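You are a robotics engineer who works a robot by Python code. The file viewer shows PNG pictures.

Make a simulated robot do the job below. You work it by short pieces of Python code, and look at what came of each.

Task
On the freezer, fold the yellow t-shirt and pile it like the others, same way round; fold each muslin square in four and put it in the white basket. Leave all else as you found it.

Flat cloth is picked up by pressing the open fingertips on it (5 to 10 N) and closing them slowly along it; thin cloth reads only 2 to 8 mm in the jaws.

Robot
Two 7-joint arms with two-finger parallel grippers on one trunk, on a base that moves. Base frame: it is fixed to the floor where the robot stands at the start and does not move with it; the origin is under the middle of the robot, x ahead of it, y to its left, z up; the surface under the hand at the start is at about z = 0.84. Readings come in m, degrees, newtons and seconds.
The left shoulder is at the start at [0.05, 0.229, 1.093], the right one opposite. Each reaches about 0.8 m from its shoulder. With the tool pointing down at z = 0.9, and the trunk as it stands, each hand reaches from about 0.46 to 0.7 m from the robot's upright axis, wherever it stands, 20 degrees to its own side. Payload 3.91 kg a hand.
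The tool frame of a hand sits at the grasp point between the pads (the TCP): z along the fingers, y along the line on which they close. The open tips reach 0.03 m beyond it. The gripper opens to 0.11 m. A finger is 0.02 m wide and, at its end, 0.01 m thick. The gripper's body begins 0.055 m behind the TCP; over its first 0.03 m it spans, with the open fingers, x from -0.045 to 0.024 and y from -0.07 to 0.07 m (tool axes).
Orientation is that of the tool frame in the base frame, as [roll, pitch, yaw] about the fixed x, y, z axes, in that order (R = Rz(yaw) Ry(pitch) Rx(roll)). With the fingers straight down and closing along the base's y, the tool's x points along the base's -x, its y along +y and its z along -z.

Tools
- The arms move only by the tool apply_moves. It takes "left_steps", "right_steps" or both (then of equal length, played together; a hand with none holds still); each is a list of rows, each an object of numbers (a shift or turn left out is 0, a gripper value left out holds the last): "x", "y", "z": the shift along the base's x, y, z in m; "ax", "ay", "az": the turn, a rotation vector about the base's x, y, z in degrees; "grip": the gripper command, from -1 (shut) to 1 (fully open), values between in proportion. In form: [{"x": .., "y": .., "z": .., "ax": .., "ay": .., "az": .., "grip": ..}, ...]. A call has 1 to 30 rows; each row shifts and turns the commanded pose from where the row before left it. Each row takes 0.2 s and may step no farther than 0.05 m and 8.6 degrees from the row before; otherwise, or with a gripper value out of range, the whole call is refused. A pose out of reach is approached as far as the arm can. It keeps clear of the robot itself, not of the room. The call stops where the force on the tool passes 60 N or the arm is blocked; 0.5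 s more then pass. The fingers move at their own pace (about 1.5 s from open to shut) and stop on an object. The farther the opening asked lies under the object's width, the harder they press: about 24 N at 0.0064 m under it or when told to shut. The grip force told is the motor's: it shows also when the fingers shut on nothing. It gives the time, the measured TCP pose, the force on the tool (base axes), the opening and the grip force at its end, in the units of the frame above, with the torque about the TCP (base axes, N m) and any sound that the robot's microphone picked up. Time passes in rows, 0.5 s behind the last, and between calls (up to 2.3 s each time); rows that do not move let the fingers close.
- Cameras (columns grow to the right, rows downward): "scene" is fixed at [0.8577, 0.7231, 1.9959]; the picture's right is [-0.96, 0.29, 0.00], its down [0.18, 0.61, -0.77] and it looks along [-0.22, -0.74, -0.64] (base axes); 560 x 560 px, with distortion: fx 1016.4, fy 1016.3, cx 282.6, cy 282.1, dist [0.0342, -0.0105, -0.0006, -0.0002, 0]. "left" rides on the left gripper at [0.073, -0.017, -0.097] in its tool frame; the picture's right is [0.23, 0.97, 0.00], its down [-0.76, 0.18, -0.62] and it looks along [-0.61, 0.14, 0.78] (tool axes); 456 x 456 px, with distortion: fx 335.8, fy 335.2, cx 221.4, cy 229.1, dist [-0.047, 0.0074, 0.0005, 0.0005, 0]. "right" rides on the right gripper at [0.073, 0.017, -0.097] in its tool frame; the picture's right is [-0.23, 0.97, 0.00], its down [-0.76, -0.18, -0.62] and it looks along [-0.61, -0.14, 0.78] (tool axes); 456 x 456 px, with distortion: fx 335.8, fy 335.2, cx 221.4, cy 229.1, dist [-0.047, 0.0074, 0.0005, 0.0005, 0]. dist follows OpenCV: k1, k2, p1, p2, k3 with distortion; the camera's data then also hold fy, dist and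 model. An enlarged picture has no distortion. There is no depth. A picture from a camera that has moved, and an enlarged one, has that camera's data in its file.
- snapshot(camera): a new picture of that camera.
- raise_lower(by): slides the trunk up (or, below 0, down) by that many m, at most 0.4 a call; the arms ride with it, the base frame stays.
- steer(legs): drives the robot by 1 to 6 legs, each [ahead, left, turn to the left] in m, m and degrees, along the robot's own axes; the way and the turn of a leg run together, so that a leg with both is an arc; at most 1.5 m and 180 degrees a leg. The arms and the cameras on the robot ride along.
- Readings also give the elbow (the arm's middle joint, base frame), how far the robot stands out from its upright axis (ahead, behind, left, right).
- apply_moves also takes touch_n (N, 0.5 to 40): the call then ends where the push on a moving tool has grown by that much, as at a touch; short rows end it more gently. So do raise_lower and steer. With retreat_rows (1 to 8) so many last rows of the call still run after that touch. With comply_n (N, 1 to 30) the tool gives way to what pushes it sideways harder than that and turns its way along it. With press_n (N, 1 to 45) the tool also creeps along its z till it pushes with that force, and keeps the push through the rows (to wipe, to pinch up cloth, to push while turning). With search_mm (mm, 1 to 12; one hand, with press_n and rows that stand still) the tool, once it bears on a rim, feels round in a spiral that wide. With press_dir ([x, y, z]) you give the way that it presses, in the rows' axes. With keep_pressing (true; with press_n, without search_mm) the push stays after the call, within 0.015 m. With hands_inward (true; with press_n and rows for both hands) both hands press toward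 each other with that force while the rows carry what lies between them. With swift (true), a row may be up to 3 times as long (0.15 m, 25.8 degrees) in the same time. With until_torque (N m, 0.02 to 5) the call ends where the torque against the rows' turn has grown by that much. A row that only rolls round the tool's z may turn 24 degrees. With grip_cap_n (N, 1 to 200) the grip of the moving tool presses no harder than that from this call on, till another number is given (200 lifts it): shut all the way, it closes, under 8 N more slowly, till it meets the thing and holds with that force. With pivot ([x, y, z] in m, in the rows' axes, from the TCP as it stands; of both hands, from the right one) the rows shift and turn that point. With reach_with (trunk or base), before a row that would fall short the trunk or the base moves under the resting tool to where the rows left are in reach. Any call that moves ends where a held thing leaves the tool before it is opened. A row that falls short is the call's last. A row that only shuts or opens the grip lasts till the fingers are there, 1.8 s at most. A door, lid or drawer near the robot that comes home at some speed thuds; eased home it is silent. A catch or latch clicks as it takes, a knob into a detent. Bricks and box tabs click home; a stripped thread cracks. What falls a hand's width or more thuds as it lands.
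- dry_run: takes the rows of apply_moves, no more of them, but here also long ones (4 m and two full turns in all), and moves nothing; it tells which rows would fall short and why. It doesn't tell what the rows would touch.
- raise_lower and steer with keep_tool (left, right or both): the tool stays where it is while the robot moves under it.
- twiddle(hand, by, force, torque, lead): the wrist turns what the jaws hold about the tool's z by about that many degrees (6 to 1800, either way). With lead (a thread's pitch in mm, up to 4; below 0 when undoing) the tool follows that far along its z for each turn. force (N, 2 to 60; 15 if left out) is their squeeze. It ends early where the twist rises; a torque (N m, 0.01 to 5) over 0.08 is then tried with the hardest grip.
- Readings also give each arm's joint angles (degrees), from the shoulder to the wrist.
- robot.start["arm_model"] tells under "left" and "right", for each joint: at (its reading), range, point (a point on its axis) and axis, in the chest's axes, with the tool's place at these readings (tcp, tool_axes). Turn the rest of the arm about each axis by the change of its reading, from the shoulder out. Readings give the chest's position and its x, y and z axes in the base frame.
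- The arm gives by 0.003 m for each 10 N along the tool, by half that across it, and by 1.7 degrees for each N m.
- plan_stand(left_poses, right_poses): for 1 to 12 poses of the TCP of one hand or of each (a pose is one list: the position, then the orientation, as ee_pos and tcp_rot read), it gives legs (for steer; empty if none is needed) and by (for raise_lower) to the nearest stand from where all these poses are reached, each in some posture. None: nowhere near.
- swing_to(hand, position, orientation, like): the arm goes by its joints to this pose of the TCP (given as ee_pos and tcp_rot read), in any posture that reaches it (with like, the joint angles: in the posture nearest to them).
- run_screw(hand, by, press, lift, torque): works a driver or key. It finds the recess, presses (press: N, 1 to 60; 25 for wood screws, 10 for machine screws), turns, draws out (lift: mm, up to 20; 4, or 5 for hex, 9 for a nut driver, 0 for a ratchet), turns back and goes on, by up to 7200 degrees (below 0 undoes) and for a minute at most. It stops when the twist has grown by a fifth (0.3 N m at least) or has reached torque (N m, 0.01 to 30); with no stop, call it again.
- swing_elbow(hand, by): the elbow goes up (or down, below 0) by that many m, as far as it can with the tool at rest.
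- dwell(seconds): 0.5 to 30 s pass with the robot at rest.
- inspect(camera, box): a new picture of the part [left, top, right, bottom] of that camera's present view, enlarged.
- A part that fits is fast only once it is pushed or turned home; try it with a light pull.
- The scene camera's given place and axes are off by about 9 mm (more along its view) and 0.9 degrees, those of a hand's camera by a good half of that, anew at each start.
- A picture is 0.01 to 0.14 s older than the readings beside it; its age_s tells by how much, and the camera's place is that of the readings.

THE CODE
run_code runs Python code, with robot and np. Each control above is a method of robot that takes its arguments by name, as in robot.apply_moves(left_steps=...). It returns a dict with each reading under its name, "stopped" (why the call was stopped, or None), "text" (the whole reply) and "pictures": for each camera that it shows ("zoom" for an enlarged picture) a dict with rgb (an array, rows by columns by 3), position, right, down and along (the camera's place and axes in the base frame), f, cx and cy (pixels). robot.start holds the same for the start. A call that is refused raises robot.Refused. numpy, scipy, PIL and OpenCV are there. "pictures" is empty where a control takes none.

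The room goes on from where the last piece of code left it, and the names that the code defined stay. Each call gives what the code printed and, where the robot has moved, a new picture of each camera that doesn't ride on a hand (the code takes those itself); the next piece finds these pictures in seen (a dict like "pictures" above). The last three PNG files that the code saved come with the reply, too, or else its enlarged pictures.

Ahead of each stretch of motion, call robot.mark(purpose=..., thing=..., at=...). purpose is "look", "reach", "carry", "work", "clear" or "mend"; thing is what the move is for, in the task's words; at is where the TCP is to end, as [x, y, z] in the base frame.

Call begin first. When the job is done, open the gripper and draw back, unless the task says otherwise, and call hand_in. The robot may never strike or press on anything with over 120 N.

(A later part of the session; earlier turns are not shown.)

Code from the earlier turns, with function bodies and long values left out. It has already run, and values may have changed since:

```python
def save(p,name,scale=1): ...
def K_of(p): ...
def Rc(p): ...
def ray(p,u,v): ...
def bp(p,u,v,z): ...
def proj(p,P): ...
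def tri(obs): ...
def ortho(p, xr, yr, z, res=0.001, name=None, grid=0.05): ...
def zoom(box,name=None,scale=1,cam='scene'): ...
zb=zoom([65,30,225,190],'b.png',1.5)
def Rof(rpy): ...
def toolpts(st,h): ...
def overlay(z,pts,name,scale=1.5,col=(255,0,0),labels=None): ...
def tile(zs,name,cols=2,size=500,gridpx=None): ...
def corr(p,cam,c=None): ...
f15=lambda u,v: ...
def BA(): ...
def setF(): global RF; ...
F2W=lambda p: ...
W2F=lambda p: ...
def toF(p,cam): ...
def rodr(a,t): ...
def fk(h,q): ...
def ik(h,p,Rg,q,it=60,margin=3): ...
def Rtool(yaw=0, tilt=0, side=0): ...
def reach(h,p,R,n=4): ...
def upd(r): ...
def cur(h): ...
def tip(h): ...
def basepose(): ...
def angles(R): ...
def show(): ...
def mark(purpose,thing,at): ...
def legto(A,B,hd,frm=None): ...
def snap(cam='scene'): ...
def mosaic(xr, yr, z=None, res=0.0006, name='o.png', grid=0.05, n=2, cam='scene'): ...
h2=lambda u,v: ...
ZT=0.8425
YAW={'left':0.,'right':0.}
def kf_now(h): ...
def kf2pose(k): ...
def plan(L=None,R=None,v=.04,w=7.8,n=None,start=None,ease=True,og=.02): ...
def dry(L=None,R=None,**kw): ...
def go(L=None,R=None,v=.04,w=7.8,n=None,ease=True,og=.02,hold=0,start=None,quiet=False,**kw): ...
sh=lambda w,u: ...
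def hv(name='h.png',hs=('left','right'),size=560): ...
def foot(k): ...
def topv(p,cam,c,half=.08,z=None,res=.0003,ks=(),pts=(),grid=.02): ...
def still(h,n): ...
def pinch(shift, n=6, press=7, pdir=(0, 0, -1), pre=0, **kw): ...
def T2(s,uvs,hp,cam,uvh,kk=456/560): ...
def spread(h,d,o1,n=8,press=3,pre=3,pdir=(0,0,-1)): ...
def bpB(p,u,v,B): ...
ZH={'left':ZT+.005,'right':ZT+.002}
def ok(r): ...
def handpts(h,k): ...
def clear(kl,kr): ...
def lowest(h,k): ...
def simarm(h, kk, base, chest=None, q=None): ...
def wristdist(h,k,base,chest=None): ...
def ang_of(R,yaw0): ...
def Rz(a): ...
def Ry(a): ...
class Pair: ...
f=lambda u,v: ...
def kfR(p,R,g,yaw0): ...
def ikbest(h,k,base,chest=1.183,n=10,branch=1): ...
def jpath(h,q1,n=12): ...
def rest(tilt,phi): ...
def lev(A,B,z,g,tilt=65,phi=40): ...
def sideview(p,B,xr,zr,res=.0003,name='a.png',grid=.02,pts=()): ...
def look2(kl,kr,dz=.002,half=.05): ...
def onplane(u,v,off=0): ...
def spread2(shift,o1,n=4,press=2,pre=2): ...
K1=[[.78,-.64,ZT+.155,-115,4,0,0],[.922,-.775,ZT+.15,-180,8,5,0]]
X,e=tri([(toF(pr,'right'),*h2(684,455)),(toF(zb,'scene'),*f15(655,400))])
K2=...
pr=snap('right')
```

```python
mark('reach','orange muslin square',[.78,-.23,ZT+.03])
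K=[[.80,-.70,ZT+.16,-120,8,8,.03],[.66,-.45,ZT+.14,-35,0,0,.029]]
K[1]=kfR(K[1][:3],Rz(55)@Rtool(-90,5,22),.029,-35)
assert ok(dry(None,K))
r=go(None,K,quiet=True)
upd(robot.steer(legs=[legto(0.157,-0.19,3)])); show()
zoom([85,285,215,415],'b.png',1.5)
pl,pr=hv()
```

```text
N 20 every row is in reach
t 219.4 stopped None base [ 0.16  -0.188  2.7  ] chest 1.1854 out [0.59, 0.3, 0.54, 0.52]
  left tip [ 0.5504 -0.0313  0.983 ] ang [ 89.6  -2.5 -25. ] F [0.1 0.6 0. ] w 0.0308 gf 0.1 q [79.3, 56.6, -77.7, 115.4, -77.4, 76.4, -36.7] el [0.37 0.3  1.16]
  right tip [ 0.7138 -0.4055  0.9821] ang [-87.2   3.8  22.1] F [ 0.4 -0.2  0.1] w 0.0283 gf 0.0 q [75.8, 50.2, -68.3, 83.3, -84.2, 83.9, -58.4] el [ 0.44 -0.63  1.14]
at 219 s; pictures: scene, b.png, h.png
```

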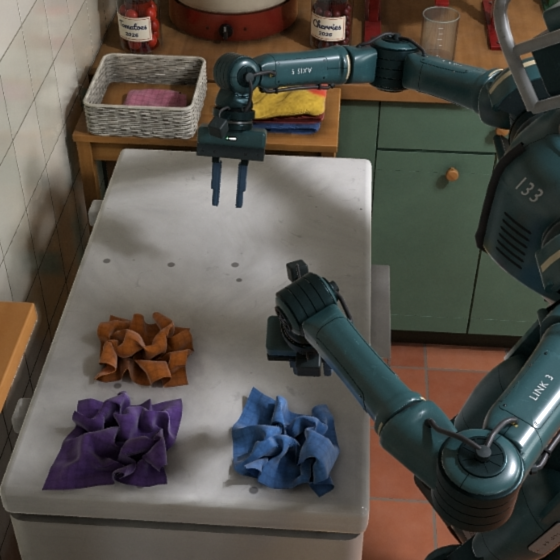

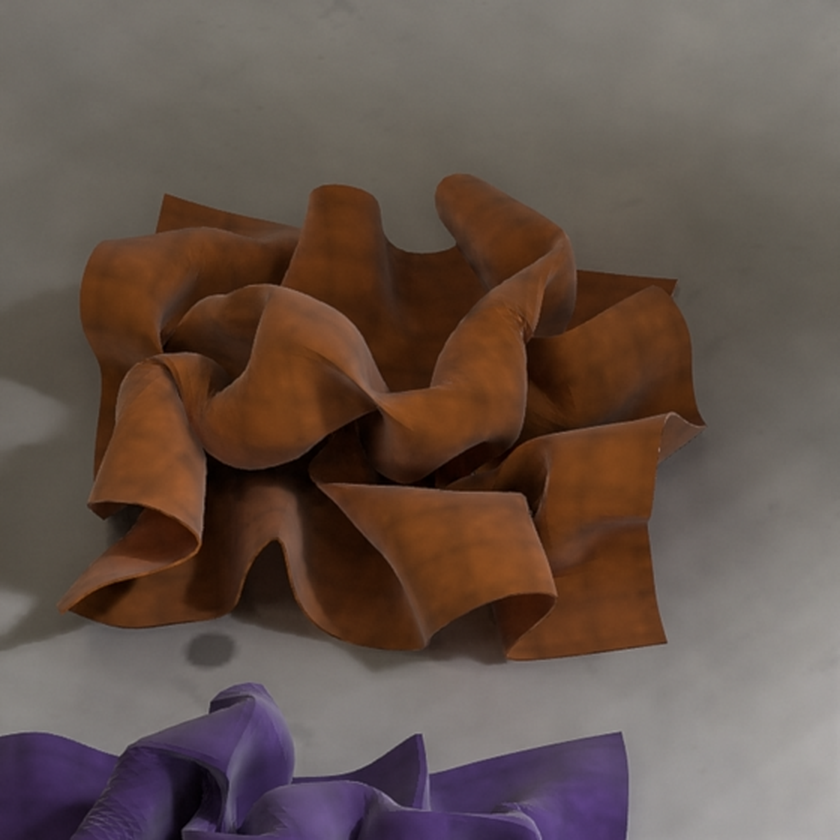

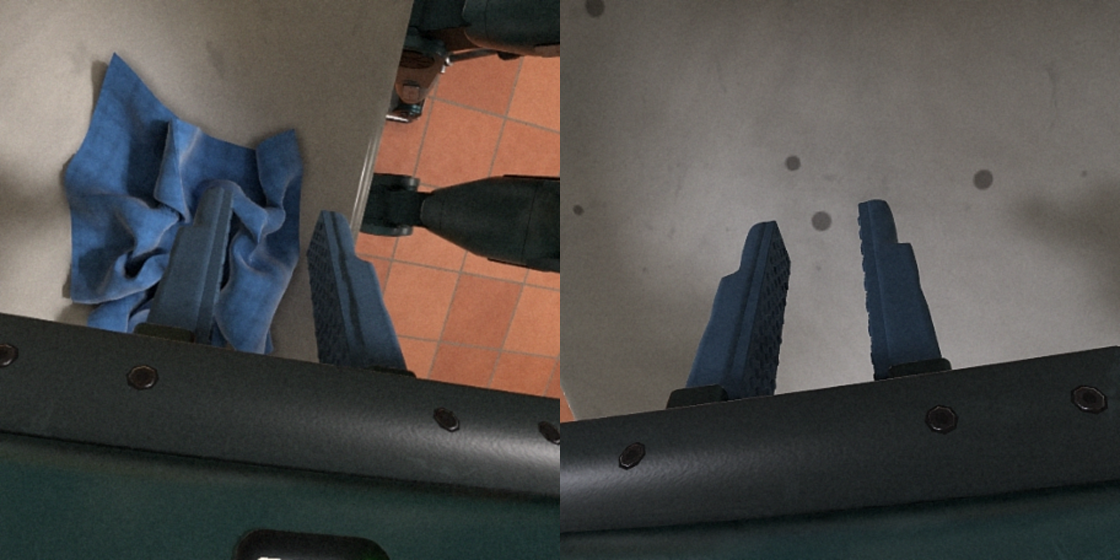

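```python
pl_blue=pl
YAW['left']=90;YAW['right']=-87
def spl(A,B,z,yaw,s,g,y0): return kfR([A,B,z],Rz(yaw)@Rtool(y0,0,s),g,y0)
kl=spl(.766,-.122,ZH['left']+.055,7,-25,.029,90);kr=spl(.779,-.234,ZH['right']+.055,0,25,.029,-90)
gl=spl(.768,-.128,ZH['left']+.006,7,-25,.029,90);gr=spl(.781,-.227,ZH['right']+.006,0,25,.029,-90)
print(clear(gl,gr),wristdist('left',gl,basepose()),wristdist('right',gr,basepose()))
assert ok(dry([kl,gl],[kr,gr]))
r=go([kl],[kr])
pl,pr=look2(gl,gr)
```

```text
0.02228179858929835 0.578463060265945 0.5841142159243442
N 10 every row is in reach
t 221.6 stopped None base [ 0.16  -0.188  2.7  ] chest 1.1854 out [0.67, 0.3, 0.36, 0.37]
  left tip [ 0.7661 -0.1216  0.9016] ang [ 96.4   2.9 -24.7] F [-0.1  0.7 -0.3] w 0.0308 gf 0.1 q [76.9, 15.7, -79.9, 52.5, -84.1, 71.8, -53.2] el [0.49 0.12 1.12]
  right tip [ 0.7791 -0.2329  0.8991] ang [-89.9   0.2  24.8] F [ 0.2 -0.  -0.2] w 0.0283 gf 0.0 q [74.1, 16.7, -72.7, 49.6, -88.5, 76.1, -59.5] el [ 0.52 -0.47  1.11]
at 222 s; pictures: scene, h.png, a.png
```

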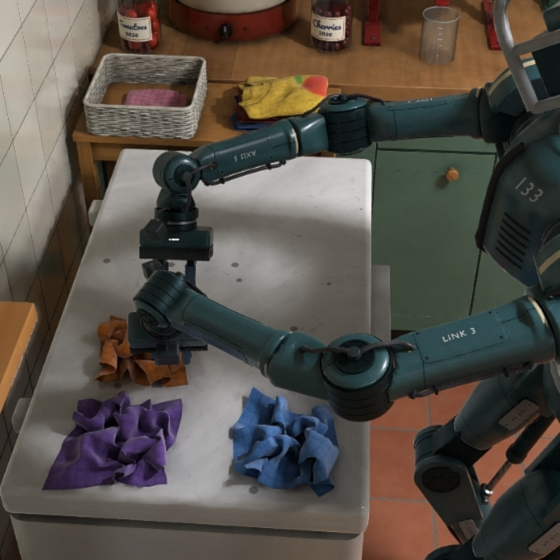

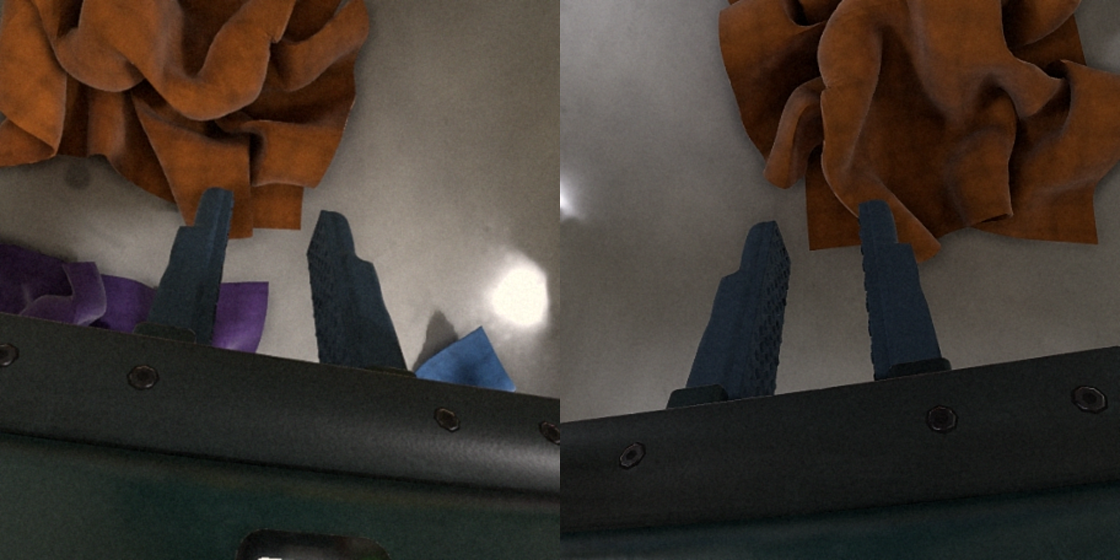

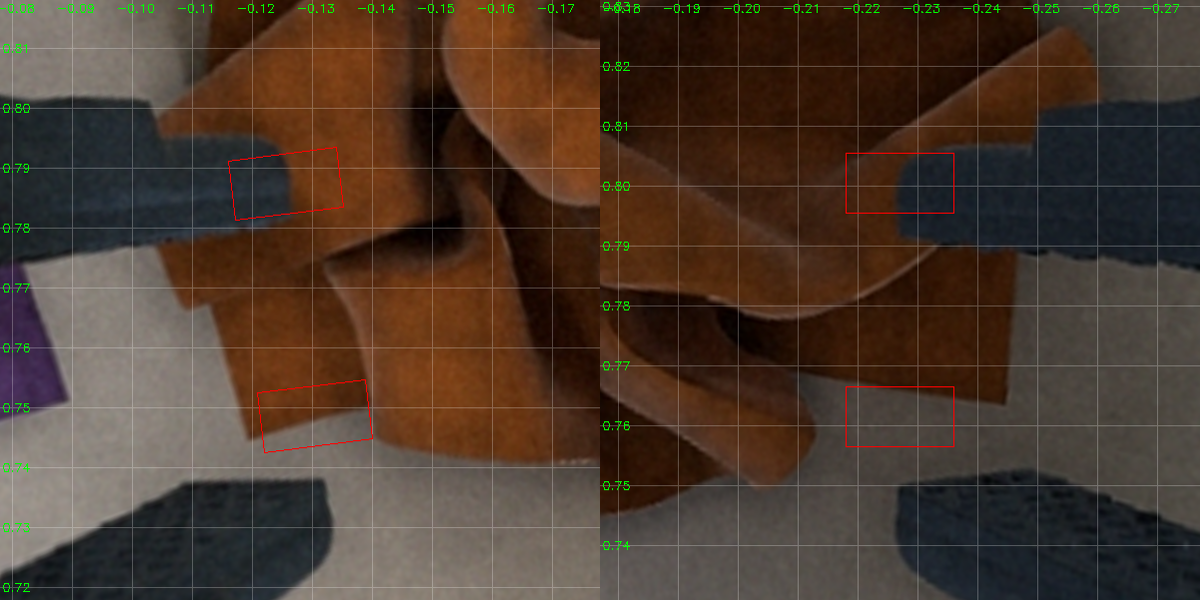

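```python
def spl2(A,B,z,yaw,s,g,y0): return spl(A,B,z,yaw,s,g,y0)
Ls=[spl(.745,-.130,ZH['left']+.035,13,-25,.028,90),spl(.746,-.134,ZH['left']+.014,13,-25,.028,90),spl(.7665,-.129,ZH['left']+.012,13,-25,.028,90)]
Rs=[spl(.760,-.231,ZH['right']+.035,-5,25,.028,-90),spl(.762,-.227,ZH['right']+.013,-5,25,.028,-90),spl(.784,-.229,ZH['right']+.011,-5,25,.028,-90)]
print([clear(a,b) for a,b in zip(Ls,Rs)])
assert ok(dry(Ls,Rs))
r=go(Ls,Rs,v=.015)
pl,pr=look2(Ls[-1],Rs[-1],half=.04)
```

```text
[np.float64(0.028496288726514163), np.float64(0.020887352336106557), np.float64(0.028035289553254752)]
N 2 every row is in reach
t 223.6 stopped None base [ 0.16  -0.188  2.7  ] chest 1.1854 out [0.67, 0.3, 0.36, 0.36]
  left tip [ 0.7658 -0.1295  0.8597] ang [101.7   5.3 -24.5] F [0.  0.5 0.2] w 0.0277 gf 0.1 q [73.1, 15.0, -81.5, 52.7, -87.1, 65.5, -47.4] el [0.49 0.12 1.1 ]
  right tip [ 0.7837 -0.2301  0.8559] ang [-94.4   2.   24.9] F [ 0.3 -0.3 -0.1] w 0.0283 gf 0.1 q [70.6, 14.9, -73.6, 46.1, -90.1, 70.6, -57.7] el [ 0.51 -0.46  1.09]
at 224 s; pictures: scene, h.png, a.png
```

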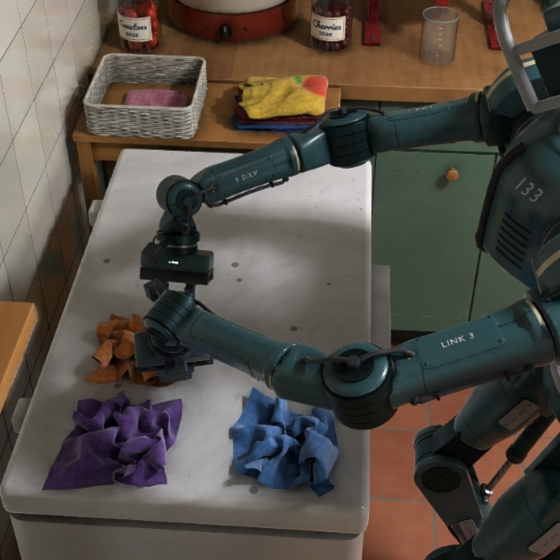

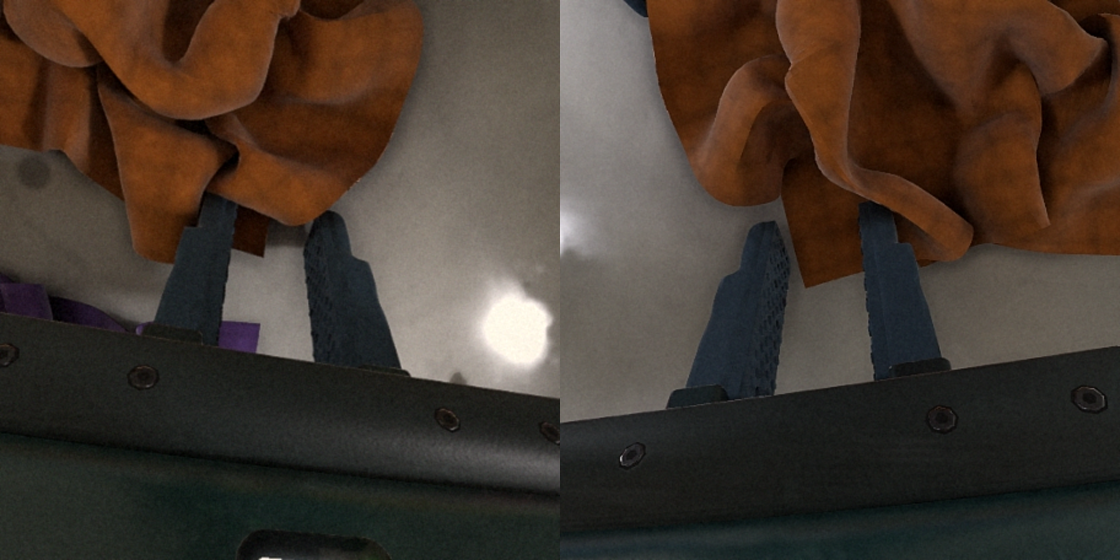

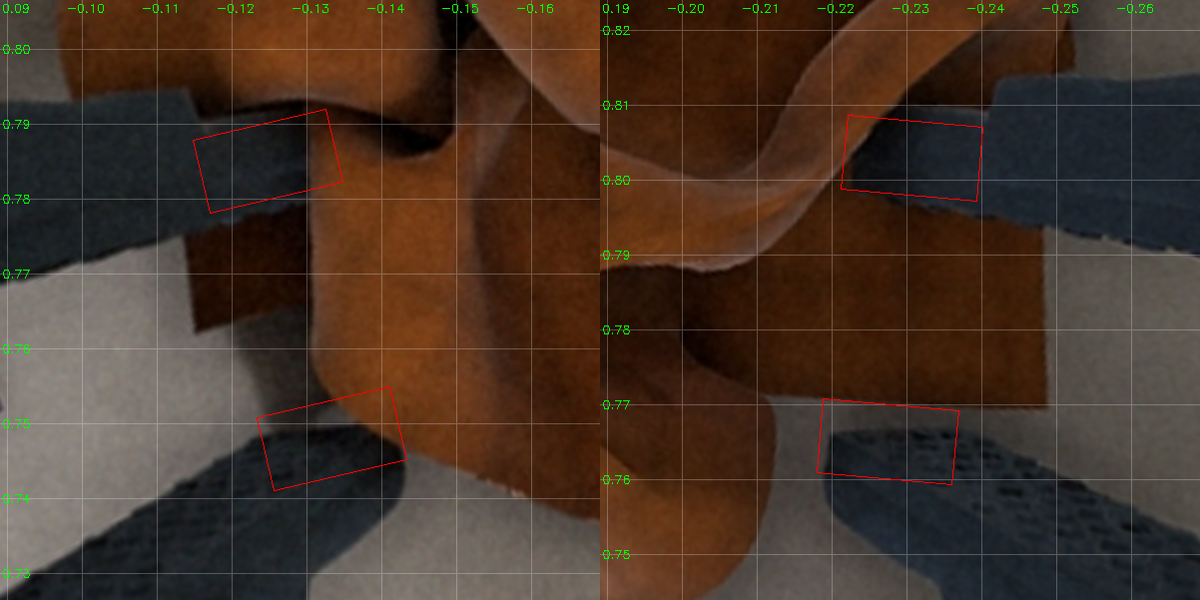

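```python
kl,kr=kf_now('left'),kf_now('right')
mark('mend','orange muslin square',[.776,-.24,ZT+.03])
dzl,dzr=.8540-kl[2],.8505-kr[2]
r=go([kl+[0,0,dzl,0,0,0,0]],[kr+[0,0,dzr,0,0,0,0]],v=.02)
r=spread2({'left':(-.020,.010),'right':(-.012,-.006)},.028,n=3,press=3,pre=2)
kl,kr=kf_now('left'),kf_now('right')
Ls=[kl+[0,0,.007,0,0,0,0],kl+[.014,.001,.006,0,0,0,0]];Rs=[kr+[0,0,.007,0,0,0,0],kr+[.005,-.001,.006,0,0,0,0]]
r=go(Ls,Rs,v=.01)
pl,pr=look2(Ls[-1],Rs[-1],half=.04)
```

```text
t 224.7 stopped None base [ 0.16  -0.188  2.7  ] chest 1.1855 out [0.67, 0.3, 0.36, 0.36]
  left tip [ 0.7665 -0.1294  0.8553] ang [101.7   5.4 -24.4] F [0.4 0.5 1.7] w 0.0277 gf 0.3 q [72.7, 14.7, -81.6, 52.2, -87.2, 65.0, -47.8] el [0.49 0.11 1.1 ]
  right tip [ 0.7834 -0.2299  0.8509] ang [-94.4   2.   24.9] F [ 0.1 -0.1 -0.2] w 0.0283 gf 0.1 q [70.2, 14.7, -73.7, 45.5, -90.1, 70.2, -58.1] el [ 0.51 -0.46  1.09]
t 226.1 stopped None base [ 0.16  -0.188  2.7  ] chest 1.1855 out [0.66, 0.3, 0.39, 0.38]
  left tip [ 0.7462 -0.1194  0.8549] ang [101.6   5.6 -24.5] F [1.5 0.1 4.1] w 0.0277 gf 0.1 q [71.9, 20.2, -82.3, 61.5, -88.6, 63.9, -43.5] el [0.48 0.14 1.09]
  right tip [ 0.7717 -0.2348  0.8493] ang [-94.3   2.2  25.1] F [1.1 0.2 2.8] w 0.0284 gf 0.1 q [69.0, 18.2, -74.0, 52.0, -90.8, 69.3, -55.3] el [ 0.51 -0.48  1.08]
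t 227.2 stopped None base [ 0.16  -0.188  2.7  ] chest 1.1854 out [0.67, 0.3, 0.37, 0.37]
  left tip [ 0.7595 -0.118   0.8597] ang [101.8   5.3 -24.5] F [ 0.3  0.6 -0.1] w 0.0277 gf 0.0 q [72.8, 17.8, -81.6, 56.3, -87.2, 65.4, -46.5] el [0.49 0.13 1.1 ]
  right tip [ 0.7763 -0.2368  0.8536] ang [-94.4   1.9  24.9] F [ 0.2 -0.3 -0.1] w 0.0283 gf 0.1 q [69.8, 17.4, -73.8, 50.1, -90.3, 70.3, -56.2] el [ 0.51 -0.48  1.09]
at 227 s; pictures: scene, h.png, a.png
```

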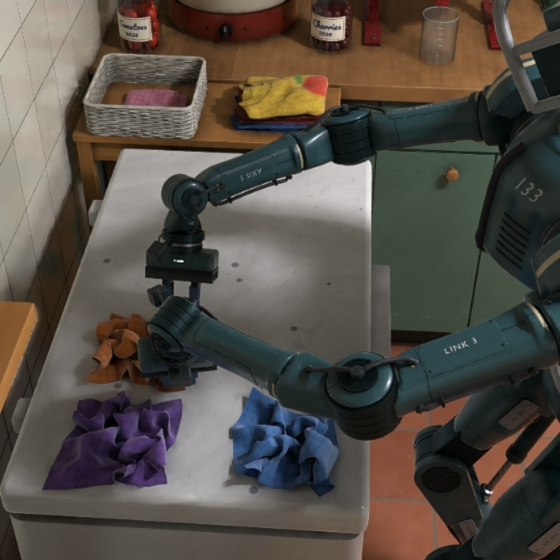

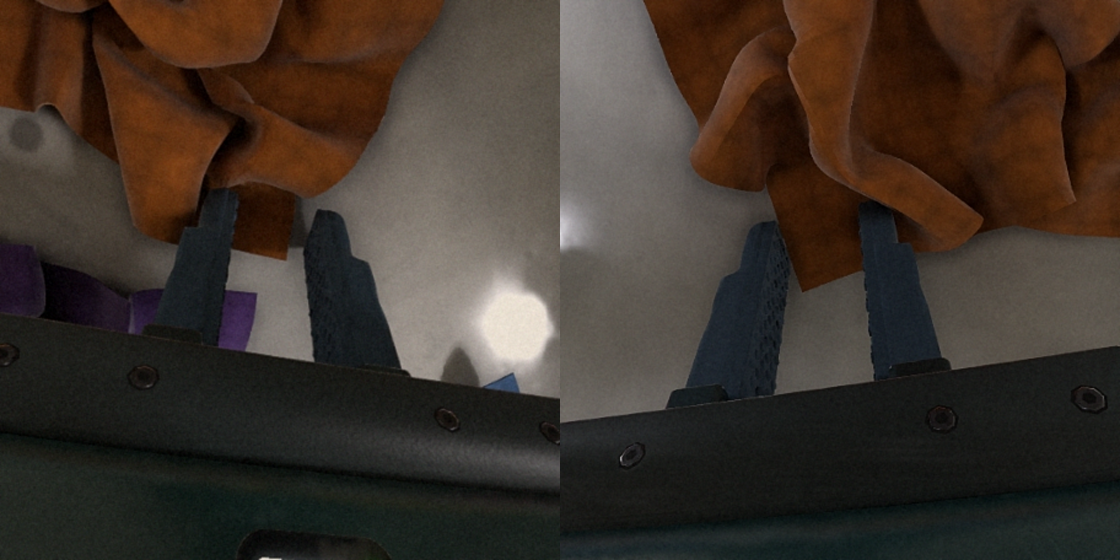

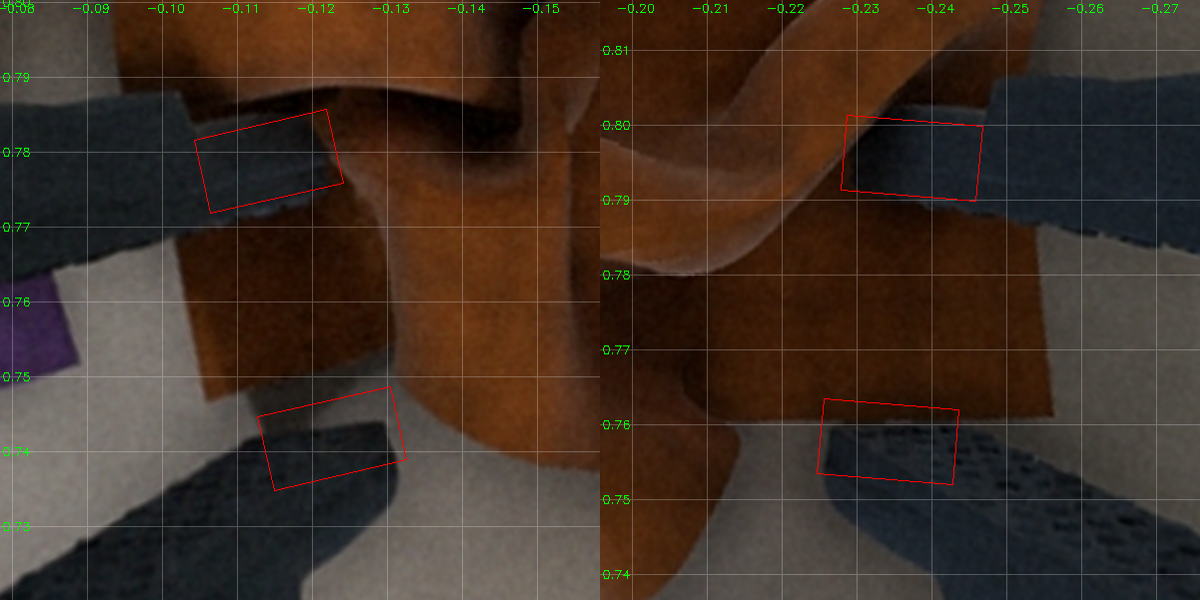

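```python
kl,kr=kf_now('left'),kf_now('right')
kl=kl+[.0055,.0005,0,0,0,0,0];kl[6]=.023;kl[2]=.8560
kr=kr+[.0035,-.002,0,0,0,0,0];kr[6]=.024;kr[2]=.8505
r=go([kl],[kr],v=.01,hold=1)
mark('work','orange muslin square',[.78,-.25,ZT+.03])
r=pinch({'left':(0,0),'right':(0,0)},n=4,pre=3,press=7)
hv('a.png')
P=Pair()
Ls,Rs=P.path([(P.M[0]-.03,P.M[1]-.01,P.M[2]+.05,0,0,None,1.15)])
r=go(Ls,Rs,v=.025,grip_cap_n=20)
hv()
```

```text
t 228.0 stopped None base [ 0.16  -0.188  2.7  ] chest 1.1855 out [0.67, 0.3, 0.37, 0.37]
  left tip [ 0.7654 -0.1176  0.856 ] ang [101.8   5.3 -24.5] F [ 0.5  0.5 -0.3] w 0.0227 gf 0.0 q [72.6, 16.4, -81.3, 53.2, -86.8, 65.5, -48.5] el [0.49 0.12 1.1 ]
  right tip [ 0.7796 -0.2386  0.8499] ang [-94.9   2.1  24.9] F [ 0.3 -0.1  0.1] w 0.0243 gf 0.0 q [69.6, 16.9, -73.7, 48.4, -90.2, 69.9, -57.0] el [ 0.51 -0.48  1.09]
t 235.6 stopped None base [ 0.16  -0.188  2.7  ] chest 1.1851 out [0.67, 0.3, 0.37, 0.37]
  left tip [ 0.7659 -0.1183  0.8552] ang [101.8   5.8 -24.5] F [-0.5  0.8  6.9] w 0.0018 gf 24.0 q [72.5, 16.3, -81.4, 53.0, -87.1, 64.9, -48.4] el [0.49 0.12 1.1 ]
  right tip [ 0.7806 -0.2384  0.8492] ang [-94.7   2.2  25.2] F [ 1.5 -0.8  6.8] w 0.0 gf 4.4 q [69.5, 16.6, -73.5, 47.6, -90.0, 69.6, -57.7] el [ 0.51 -0.47  1.09]
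t 236.9 stopped None base [ 0.16  -0.188  2.7  ] chest 1.1851 out [0.64, 0.3, 0.4, 0.42]
  left tip [ 0.7341 -0.1187  0.9007] ang [101.9   5.5 -24.3] F [ 0.3  0.6 -0.4] w 0.0018 gf 23.7 q [75.7, 23.7, -81.6, 69.7, -88.3, 67.6, -37.5] el [0.48 0.16 1.12]
  right tip [ 0.7514 -0.2581  0.8938] ang [-94.9   2.   25.2] F [ 0.2 -0.3  0.2] w 0.0 gf 4.7 q [71.0, 26.7, -73.1, 65.9, -89.9, 73.0, -48.3] el [ 0.5  -0.53  1.1 ]
at 237 s; pictures: scene, a.png, h.png
```

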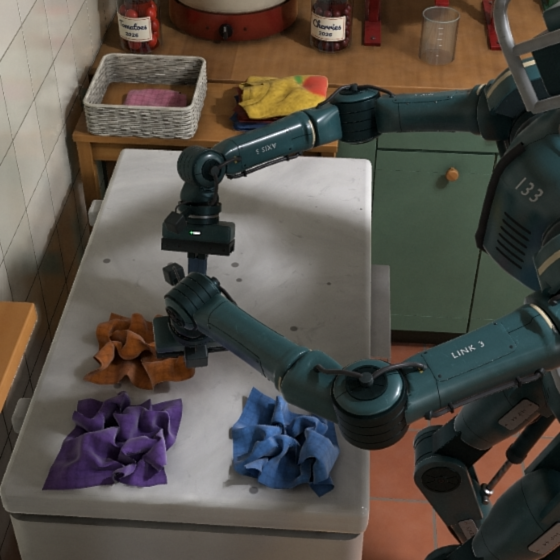

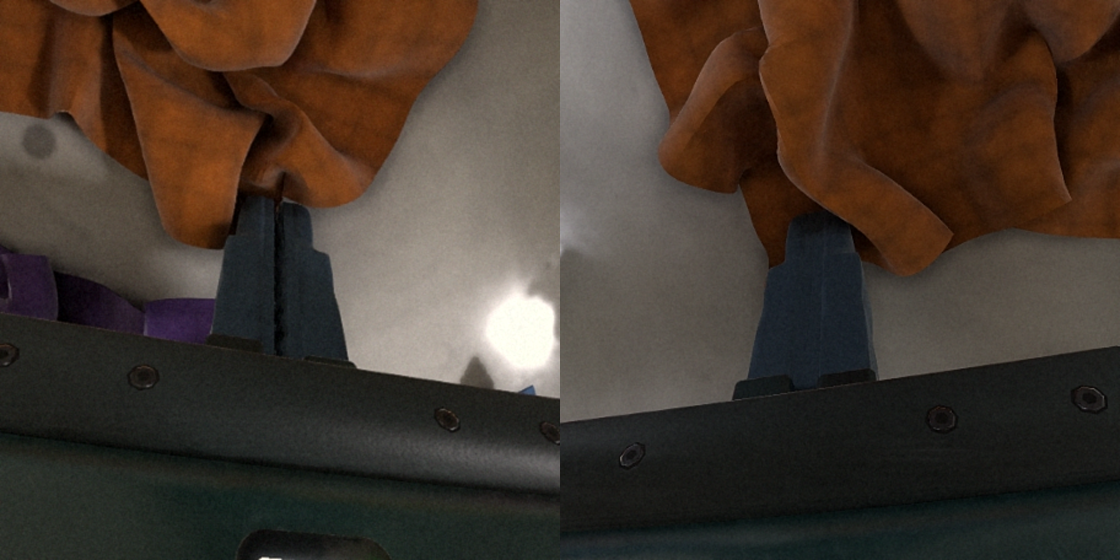

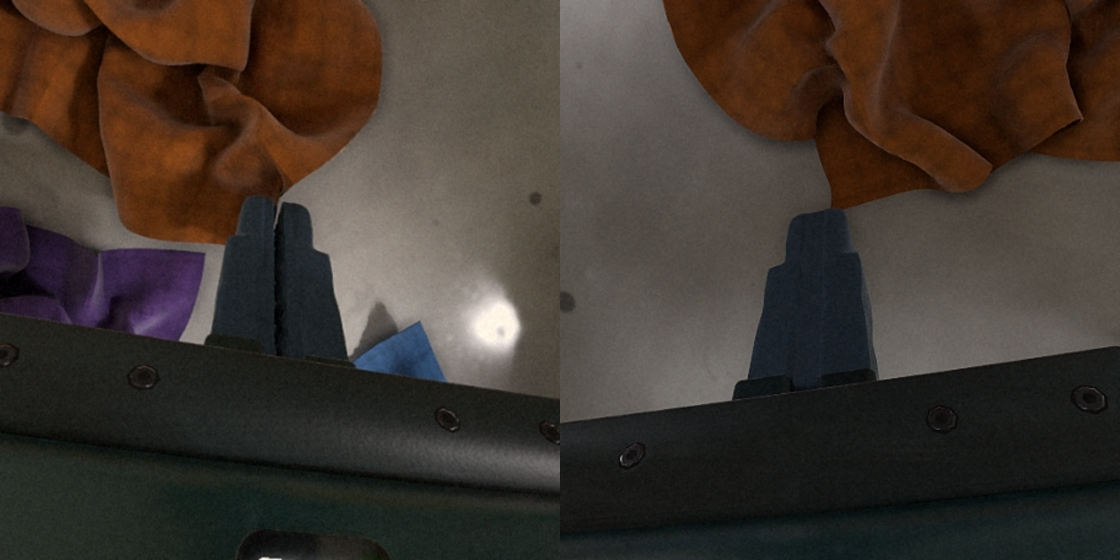

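```python
pr=snap('right')
g=spl(.775,-.238,ZH['right']+.006,0,22,.031,-90)
tile([topv(pr,'right',g,z=ZH['right']+.001,half=.05,res=.05/300,ks=[g],grid=.01)],'a.png',cols=1,size=600)
```

```text
at 237 s; pictures: a.png
```

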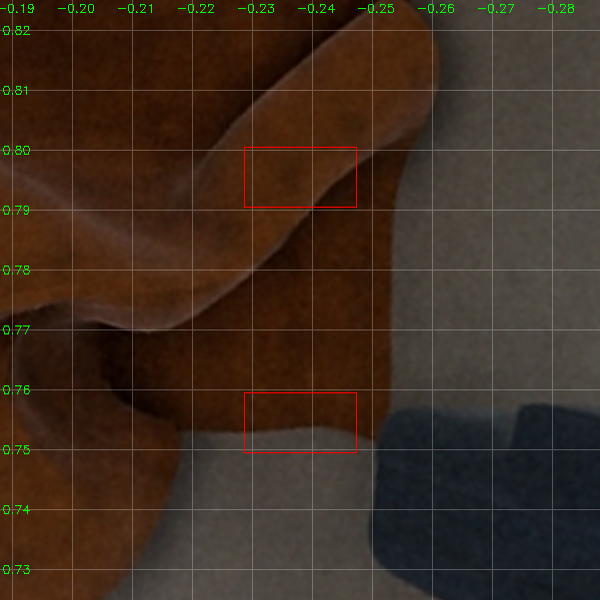

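```python
mark('mend','orange muslin square',[.775,-.25,ZT+.03])
Rs=[spl(.770,-.283,ZH['right']+.025,-3,24,.03,-90),spl(.774,-.268,ZH['right']+.011,0,22,.03,-90),spl(.775,-.238,ZH['right']+.009,0,22,.03,-90)]
print([clear(kf_now('left'),k) for k in Rs])
r=go(None,Rs,v=.016,grip_cap_n=200)
pr=hv(hs=('right',))[0]
tile([topv(pr,'right',Rs[-1],z=ZH['right']+.001,half=.04,res=.04/300,ks=[Rs[-1]],grid=.01)],'a.png',cols=1,size=600)
```

```text
[np.float64(0.09446377864471134), np.float64(0.0796245519779615), np.float64(0.05525857775637535)]
t 238.7 stopped None base [ 0.16  -0.188  2.7  ] chest 1.1851 out [0.67, 0.3, 0.4, 0.36]
  left tip [ 0.7341 -0.1188  0.9002] ang [101.8   5.4 -24.3] F [ 0.2  0.4 -0.5] w 0.0016 gf 24.3 q [75.7, 23.7, -81.6, 69.6, -88.3, 67.5, -37.6] el [0.48 0.16 1.12]
  right tip [ 0.7751 -0.2375  0.8539] ang [-89.8  -0.2  21.6] F [ 0.1 -0.4 -0.1] w 0.0304 gf 0.2 q [71.5, 14.8, -75.3, 46.4, -90.7, 73.5, -61.1] el [ 0.51 -0.46  1.09]
at 239 s; pictures: scene, h.png, a.png
```

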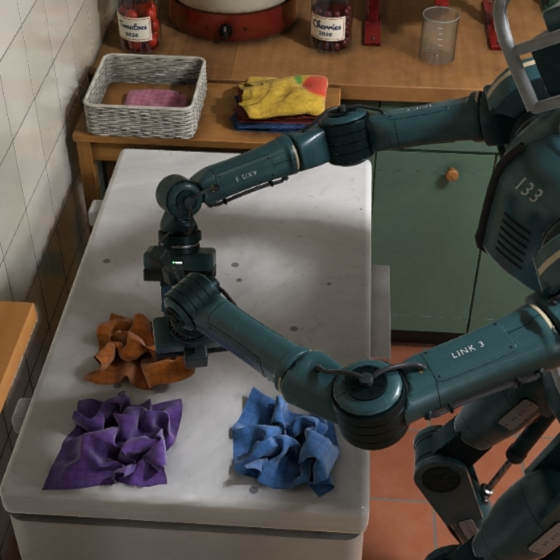

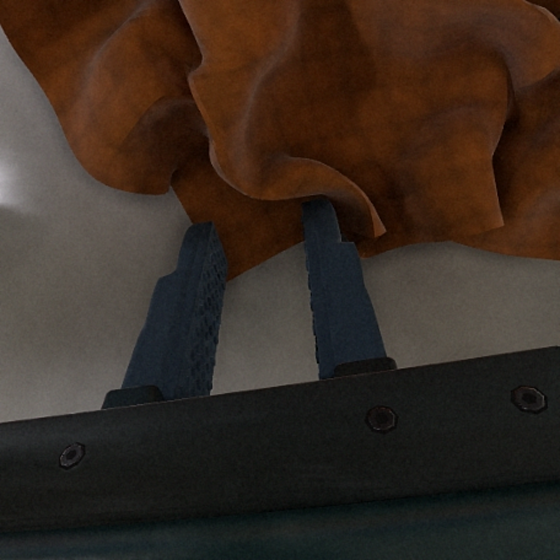

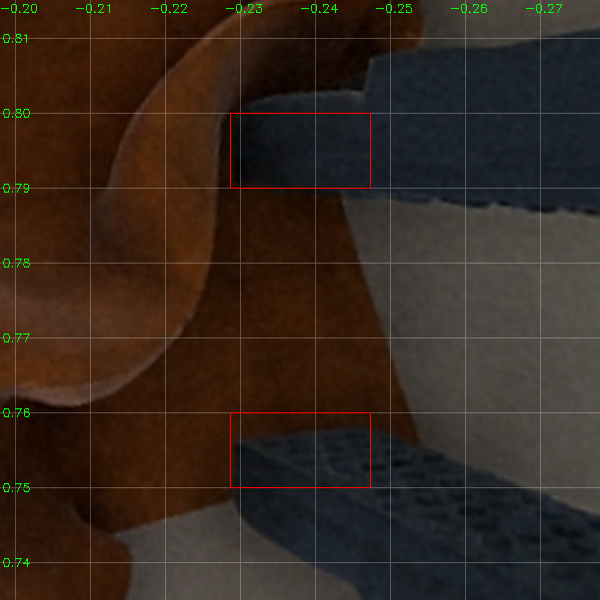

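```python
g=spl(.7765,-.2325,.8505,14,20,.03,-90)
r=go(None,[g],v=.016,quiet=True)
pr=snap('right')
tile([topv(pr,'right',g,z=ZH['right']+.001,half=.04,res=.04/300,ks=[g],grid=.01)],'a.png',cols=1,size=600)
mark('work','orange muslin square',[.776,-.243,ZT+.03])
r=pinch({'right':(0,0)},n=5,pre=3,press=7)
hv()
```

```text
t 242.7 stopped None base [ 0.16  -0.188  2.7  ] chest 1.1852 out [0.68, 0.3, 0.4, 0.31]
  left tip [ 0.7336 -0.1188  0.9005] ang [101.8   5.4 -24.3] F [ 0.3  0.1 -0.2] w 0.0016 gf 24.4 q [75.6, 23.7, -81.6, 69.6, -88.3, 67.5, -37.6] el [0.48 0.16 1.12]
  right tip [ 0.7766 -0.2318  0.8481] ang [-76.6  -4.6  19.7] F [ 0.7 -0.6  6.5] w 0.002 gf 24.1 q [73.3, 7.0, -75.6, 31.8, -89.0, 78.3, -81.0] el [ 0.52 -0.42  1.1 ]
at 243 s; pictures: scene, a.png, h.png
```

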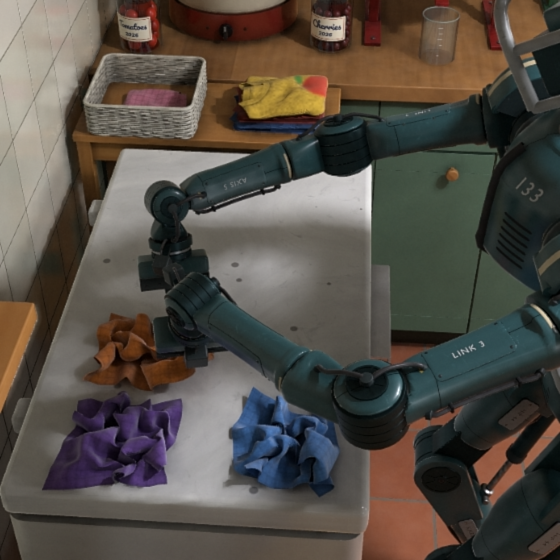

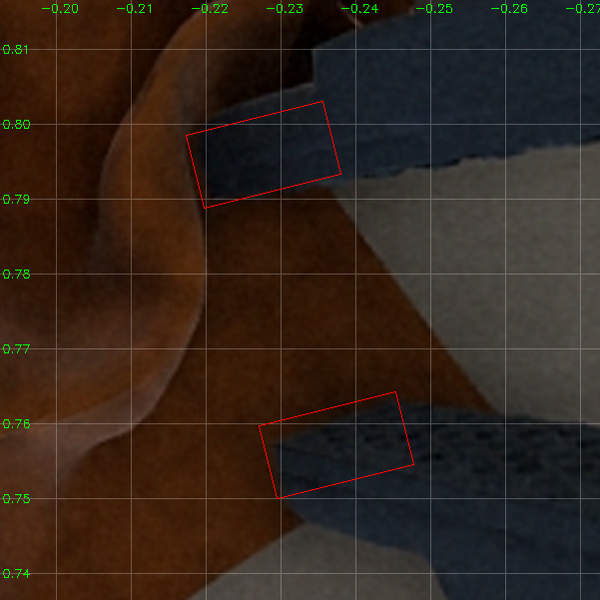

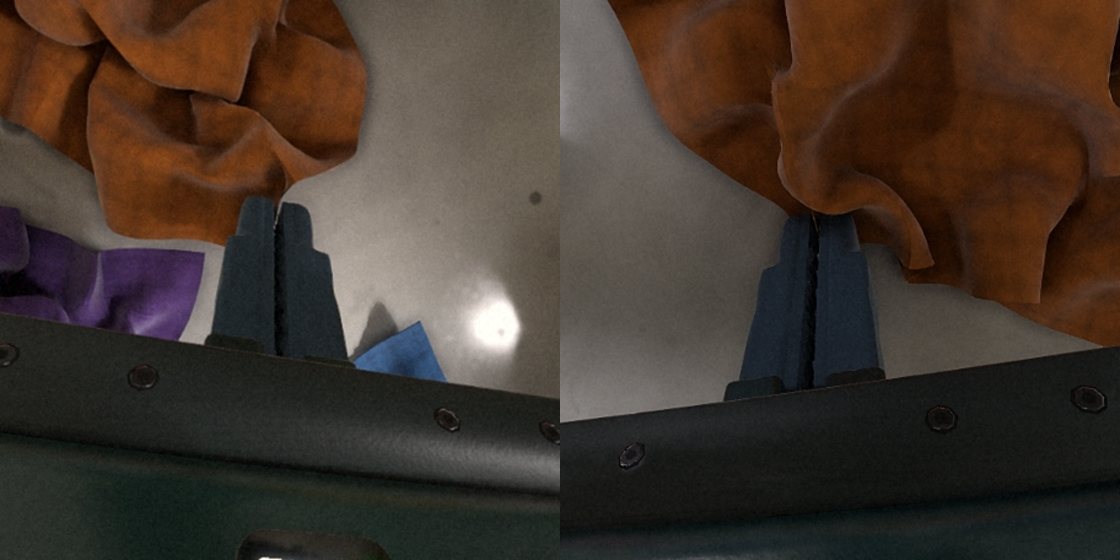

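```python
def two(A,B,z,sep,tau=0,sl=-25,sr=10,g=0,dzl=.004,skew=0):
    # z: height of the lowest finger edge over the top; hands side by side along B, closing along A
    out=[]
    for h,sg,s,y0 in(('left',1,sl,90),('right',-1,sr,-90)):
        zz=ZT+z+(.0025+dzl if h=='left' else .0025)+.01*abs(np.sin(np.radians(s)))
        out.append(kfR([A+sg*skew/2,B+sg*sep/2,zz],Ry(-tau)@Rtool(y0,0,s),g,y0))
    return out
def twopath(W,**kw):
    X=[two(*w,**kw) for w in W]; return [x[0] for x in X],[x[1] for x in X]
Ls,Rs=twopath([(.72,-.20,.12,.16,8),(.62,-.26,.265,.207,10)])
o,ks=plan(Ls,Rs);print(min(clear(a,b) for a,b in zip(ks['left'],ks['right'])))
assert ok(dry(Ls,Rs))
mark('work','orange muslin square',[.53,-.39,ZT+.037])
r=go(Ls,Rs,v=.035,grip_cap_n=20)
hv()
zh=zoom([150,110,380,340],'a.png',1.5)
```

```text
0.03133710190562389
N 10 every row is in reach
t 245.4 stopped None base [ 0.16  -0.188  2.7  ] chest 1.1851 out [0.51, 0.3, 0.44, 0.53]
  left tip [ 0.6205 -0.1571  1.118 ] ang [ 85.7   9.  -25.6] F [ 0.3 -1.2 -0.3] w 0.0016 gf 23.6 q [94.6, 30.7, -72.2, 101.0, -81.8, 81.9, -22.6] el [0.47 0.2  1.21]
  right tip [ 0.6191 -0.3641  1.1075] ang [-88.1   9.8  10.2] F [0.  1.3 0.3] w 0.002 gf 23.8 q [92.9, 51.8, -67.8, 109.6, -83.7, 98.8, -29.3] el [ 0.44 -0.64  1.2 ]
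at 246 s; pictures: scene, h.png, a.png
```

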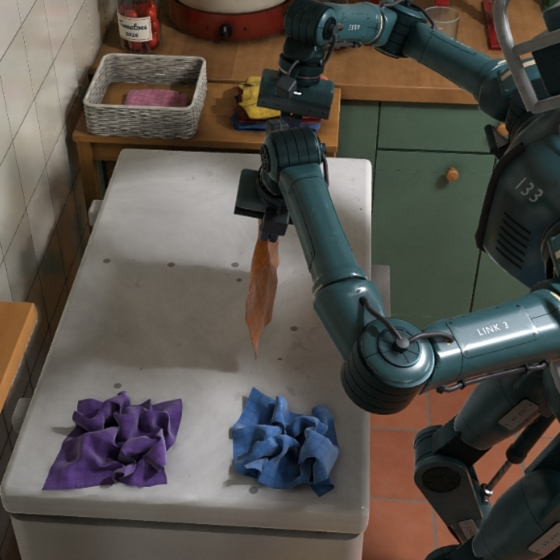

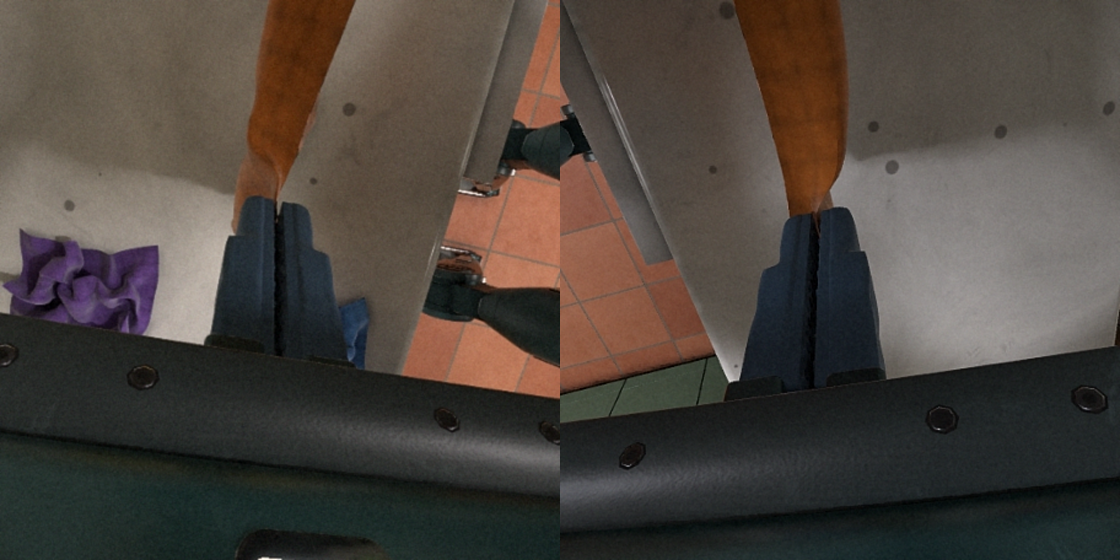

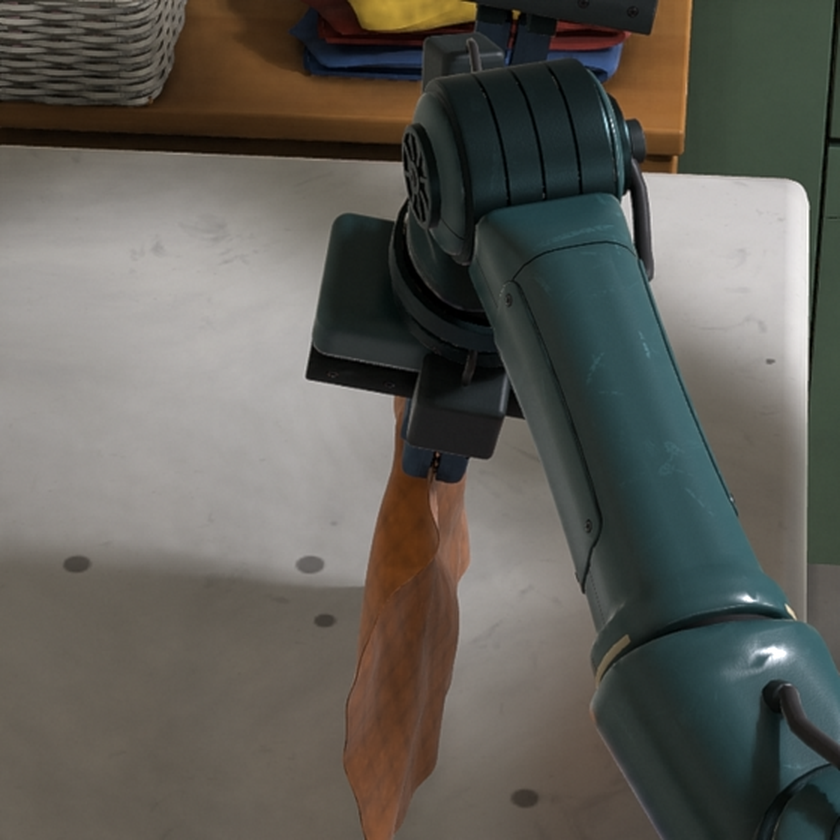

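```python
show()
print(kf_now('left'),kf_now('right'))
import inspect as _i
p=snap('scene')
save(p['rgb'],'s.png') if False else None
```

```text
t 245.4 stopped None base [ 0.16  -0.188  2.7  ] chest 1.1851 out [0.51, 0.3, 0.44, 0.53]
  left tip [ 0.6205 -0.1571  1.118 ] ang [ 85.7   9.  -25.6] F [ 0.3 -1.2 -0.3] w 0.0016 gf 23.6 q [94.6, 30.7, -72.2, 101.0, -81.8, 81.9, -22.6] el [0.47 0.2  1.21]
  right tip [ 0.6191 -0.3641  1.1075] ang [-88.1   9.8  10.2] F [0.  1.3 0.3] w 0.002 gf 23.8 q [92.9, 51.8, -67.8, 109.6, -83.7, 98.8, -29.3] el [ 0.44 -0.64  1.2 ]
[  0.62050614  -0.15707624   1.11796703  85.68102      8.99971551
 -25.55043137   0.        ] [  0.61914741  -0.36412557   1.1075047  -88.10075916   9.76795304
  10.22767468   0.        ]
at 247 s; pictures: none, as the robot has not moved
```

```python
p=snap('scene')
from PIL import Image
Image.fromarray(p['rgb']).resize((1000,1000)).save('s.png')
z=zoom([170,170,400,400],'z.png')
```

```text
at 247 s; pictures: s.png, z.png
```

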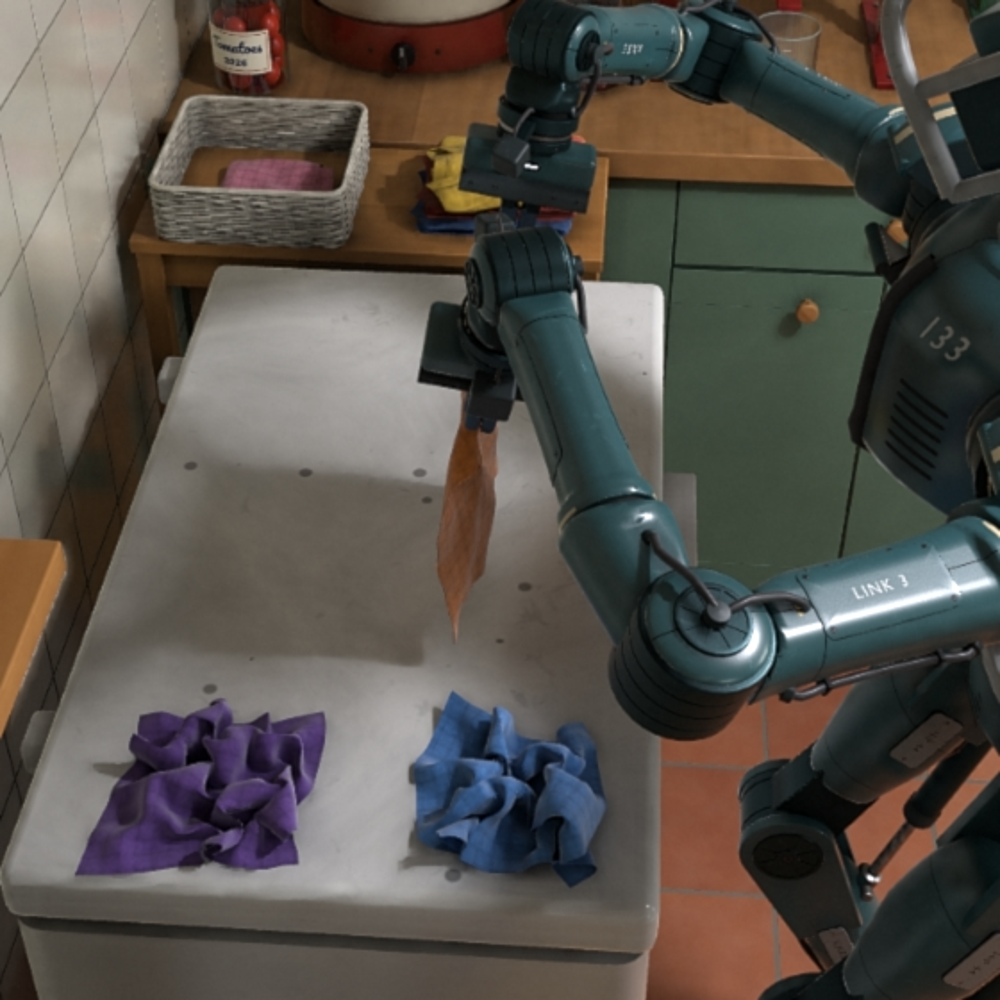

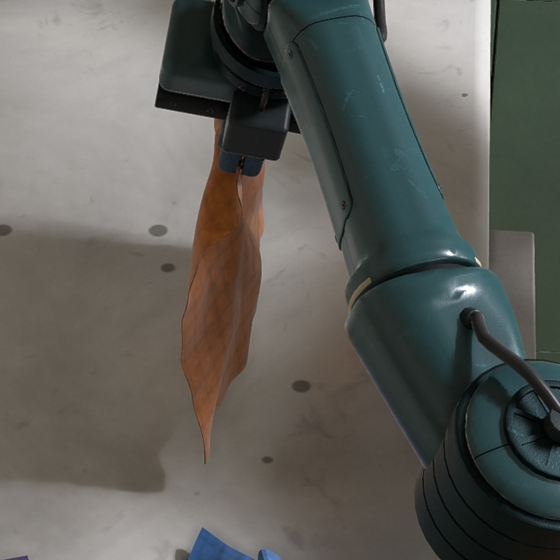

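```python
pl,pr=hv()
tile([pl['rgb'],pr['rgb']],'a.png',size=700)
```

```text
at 247 s; pictures: h.png, a.png
```

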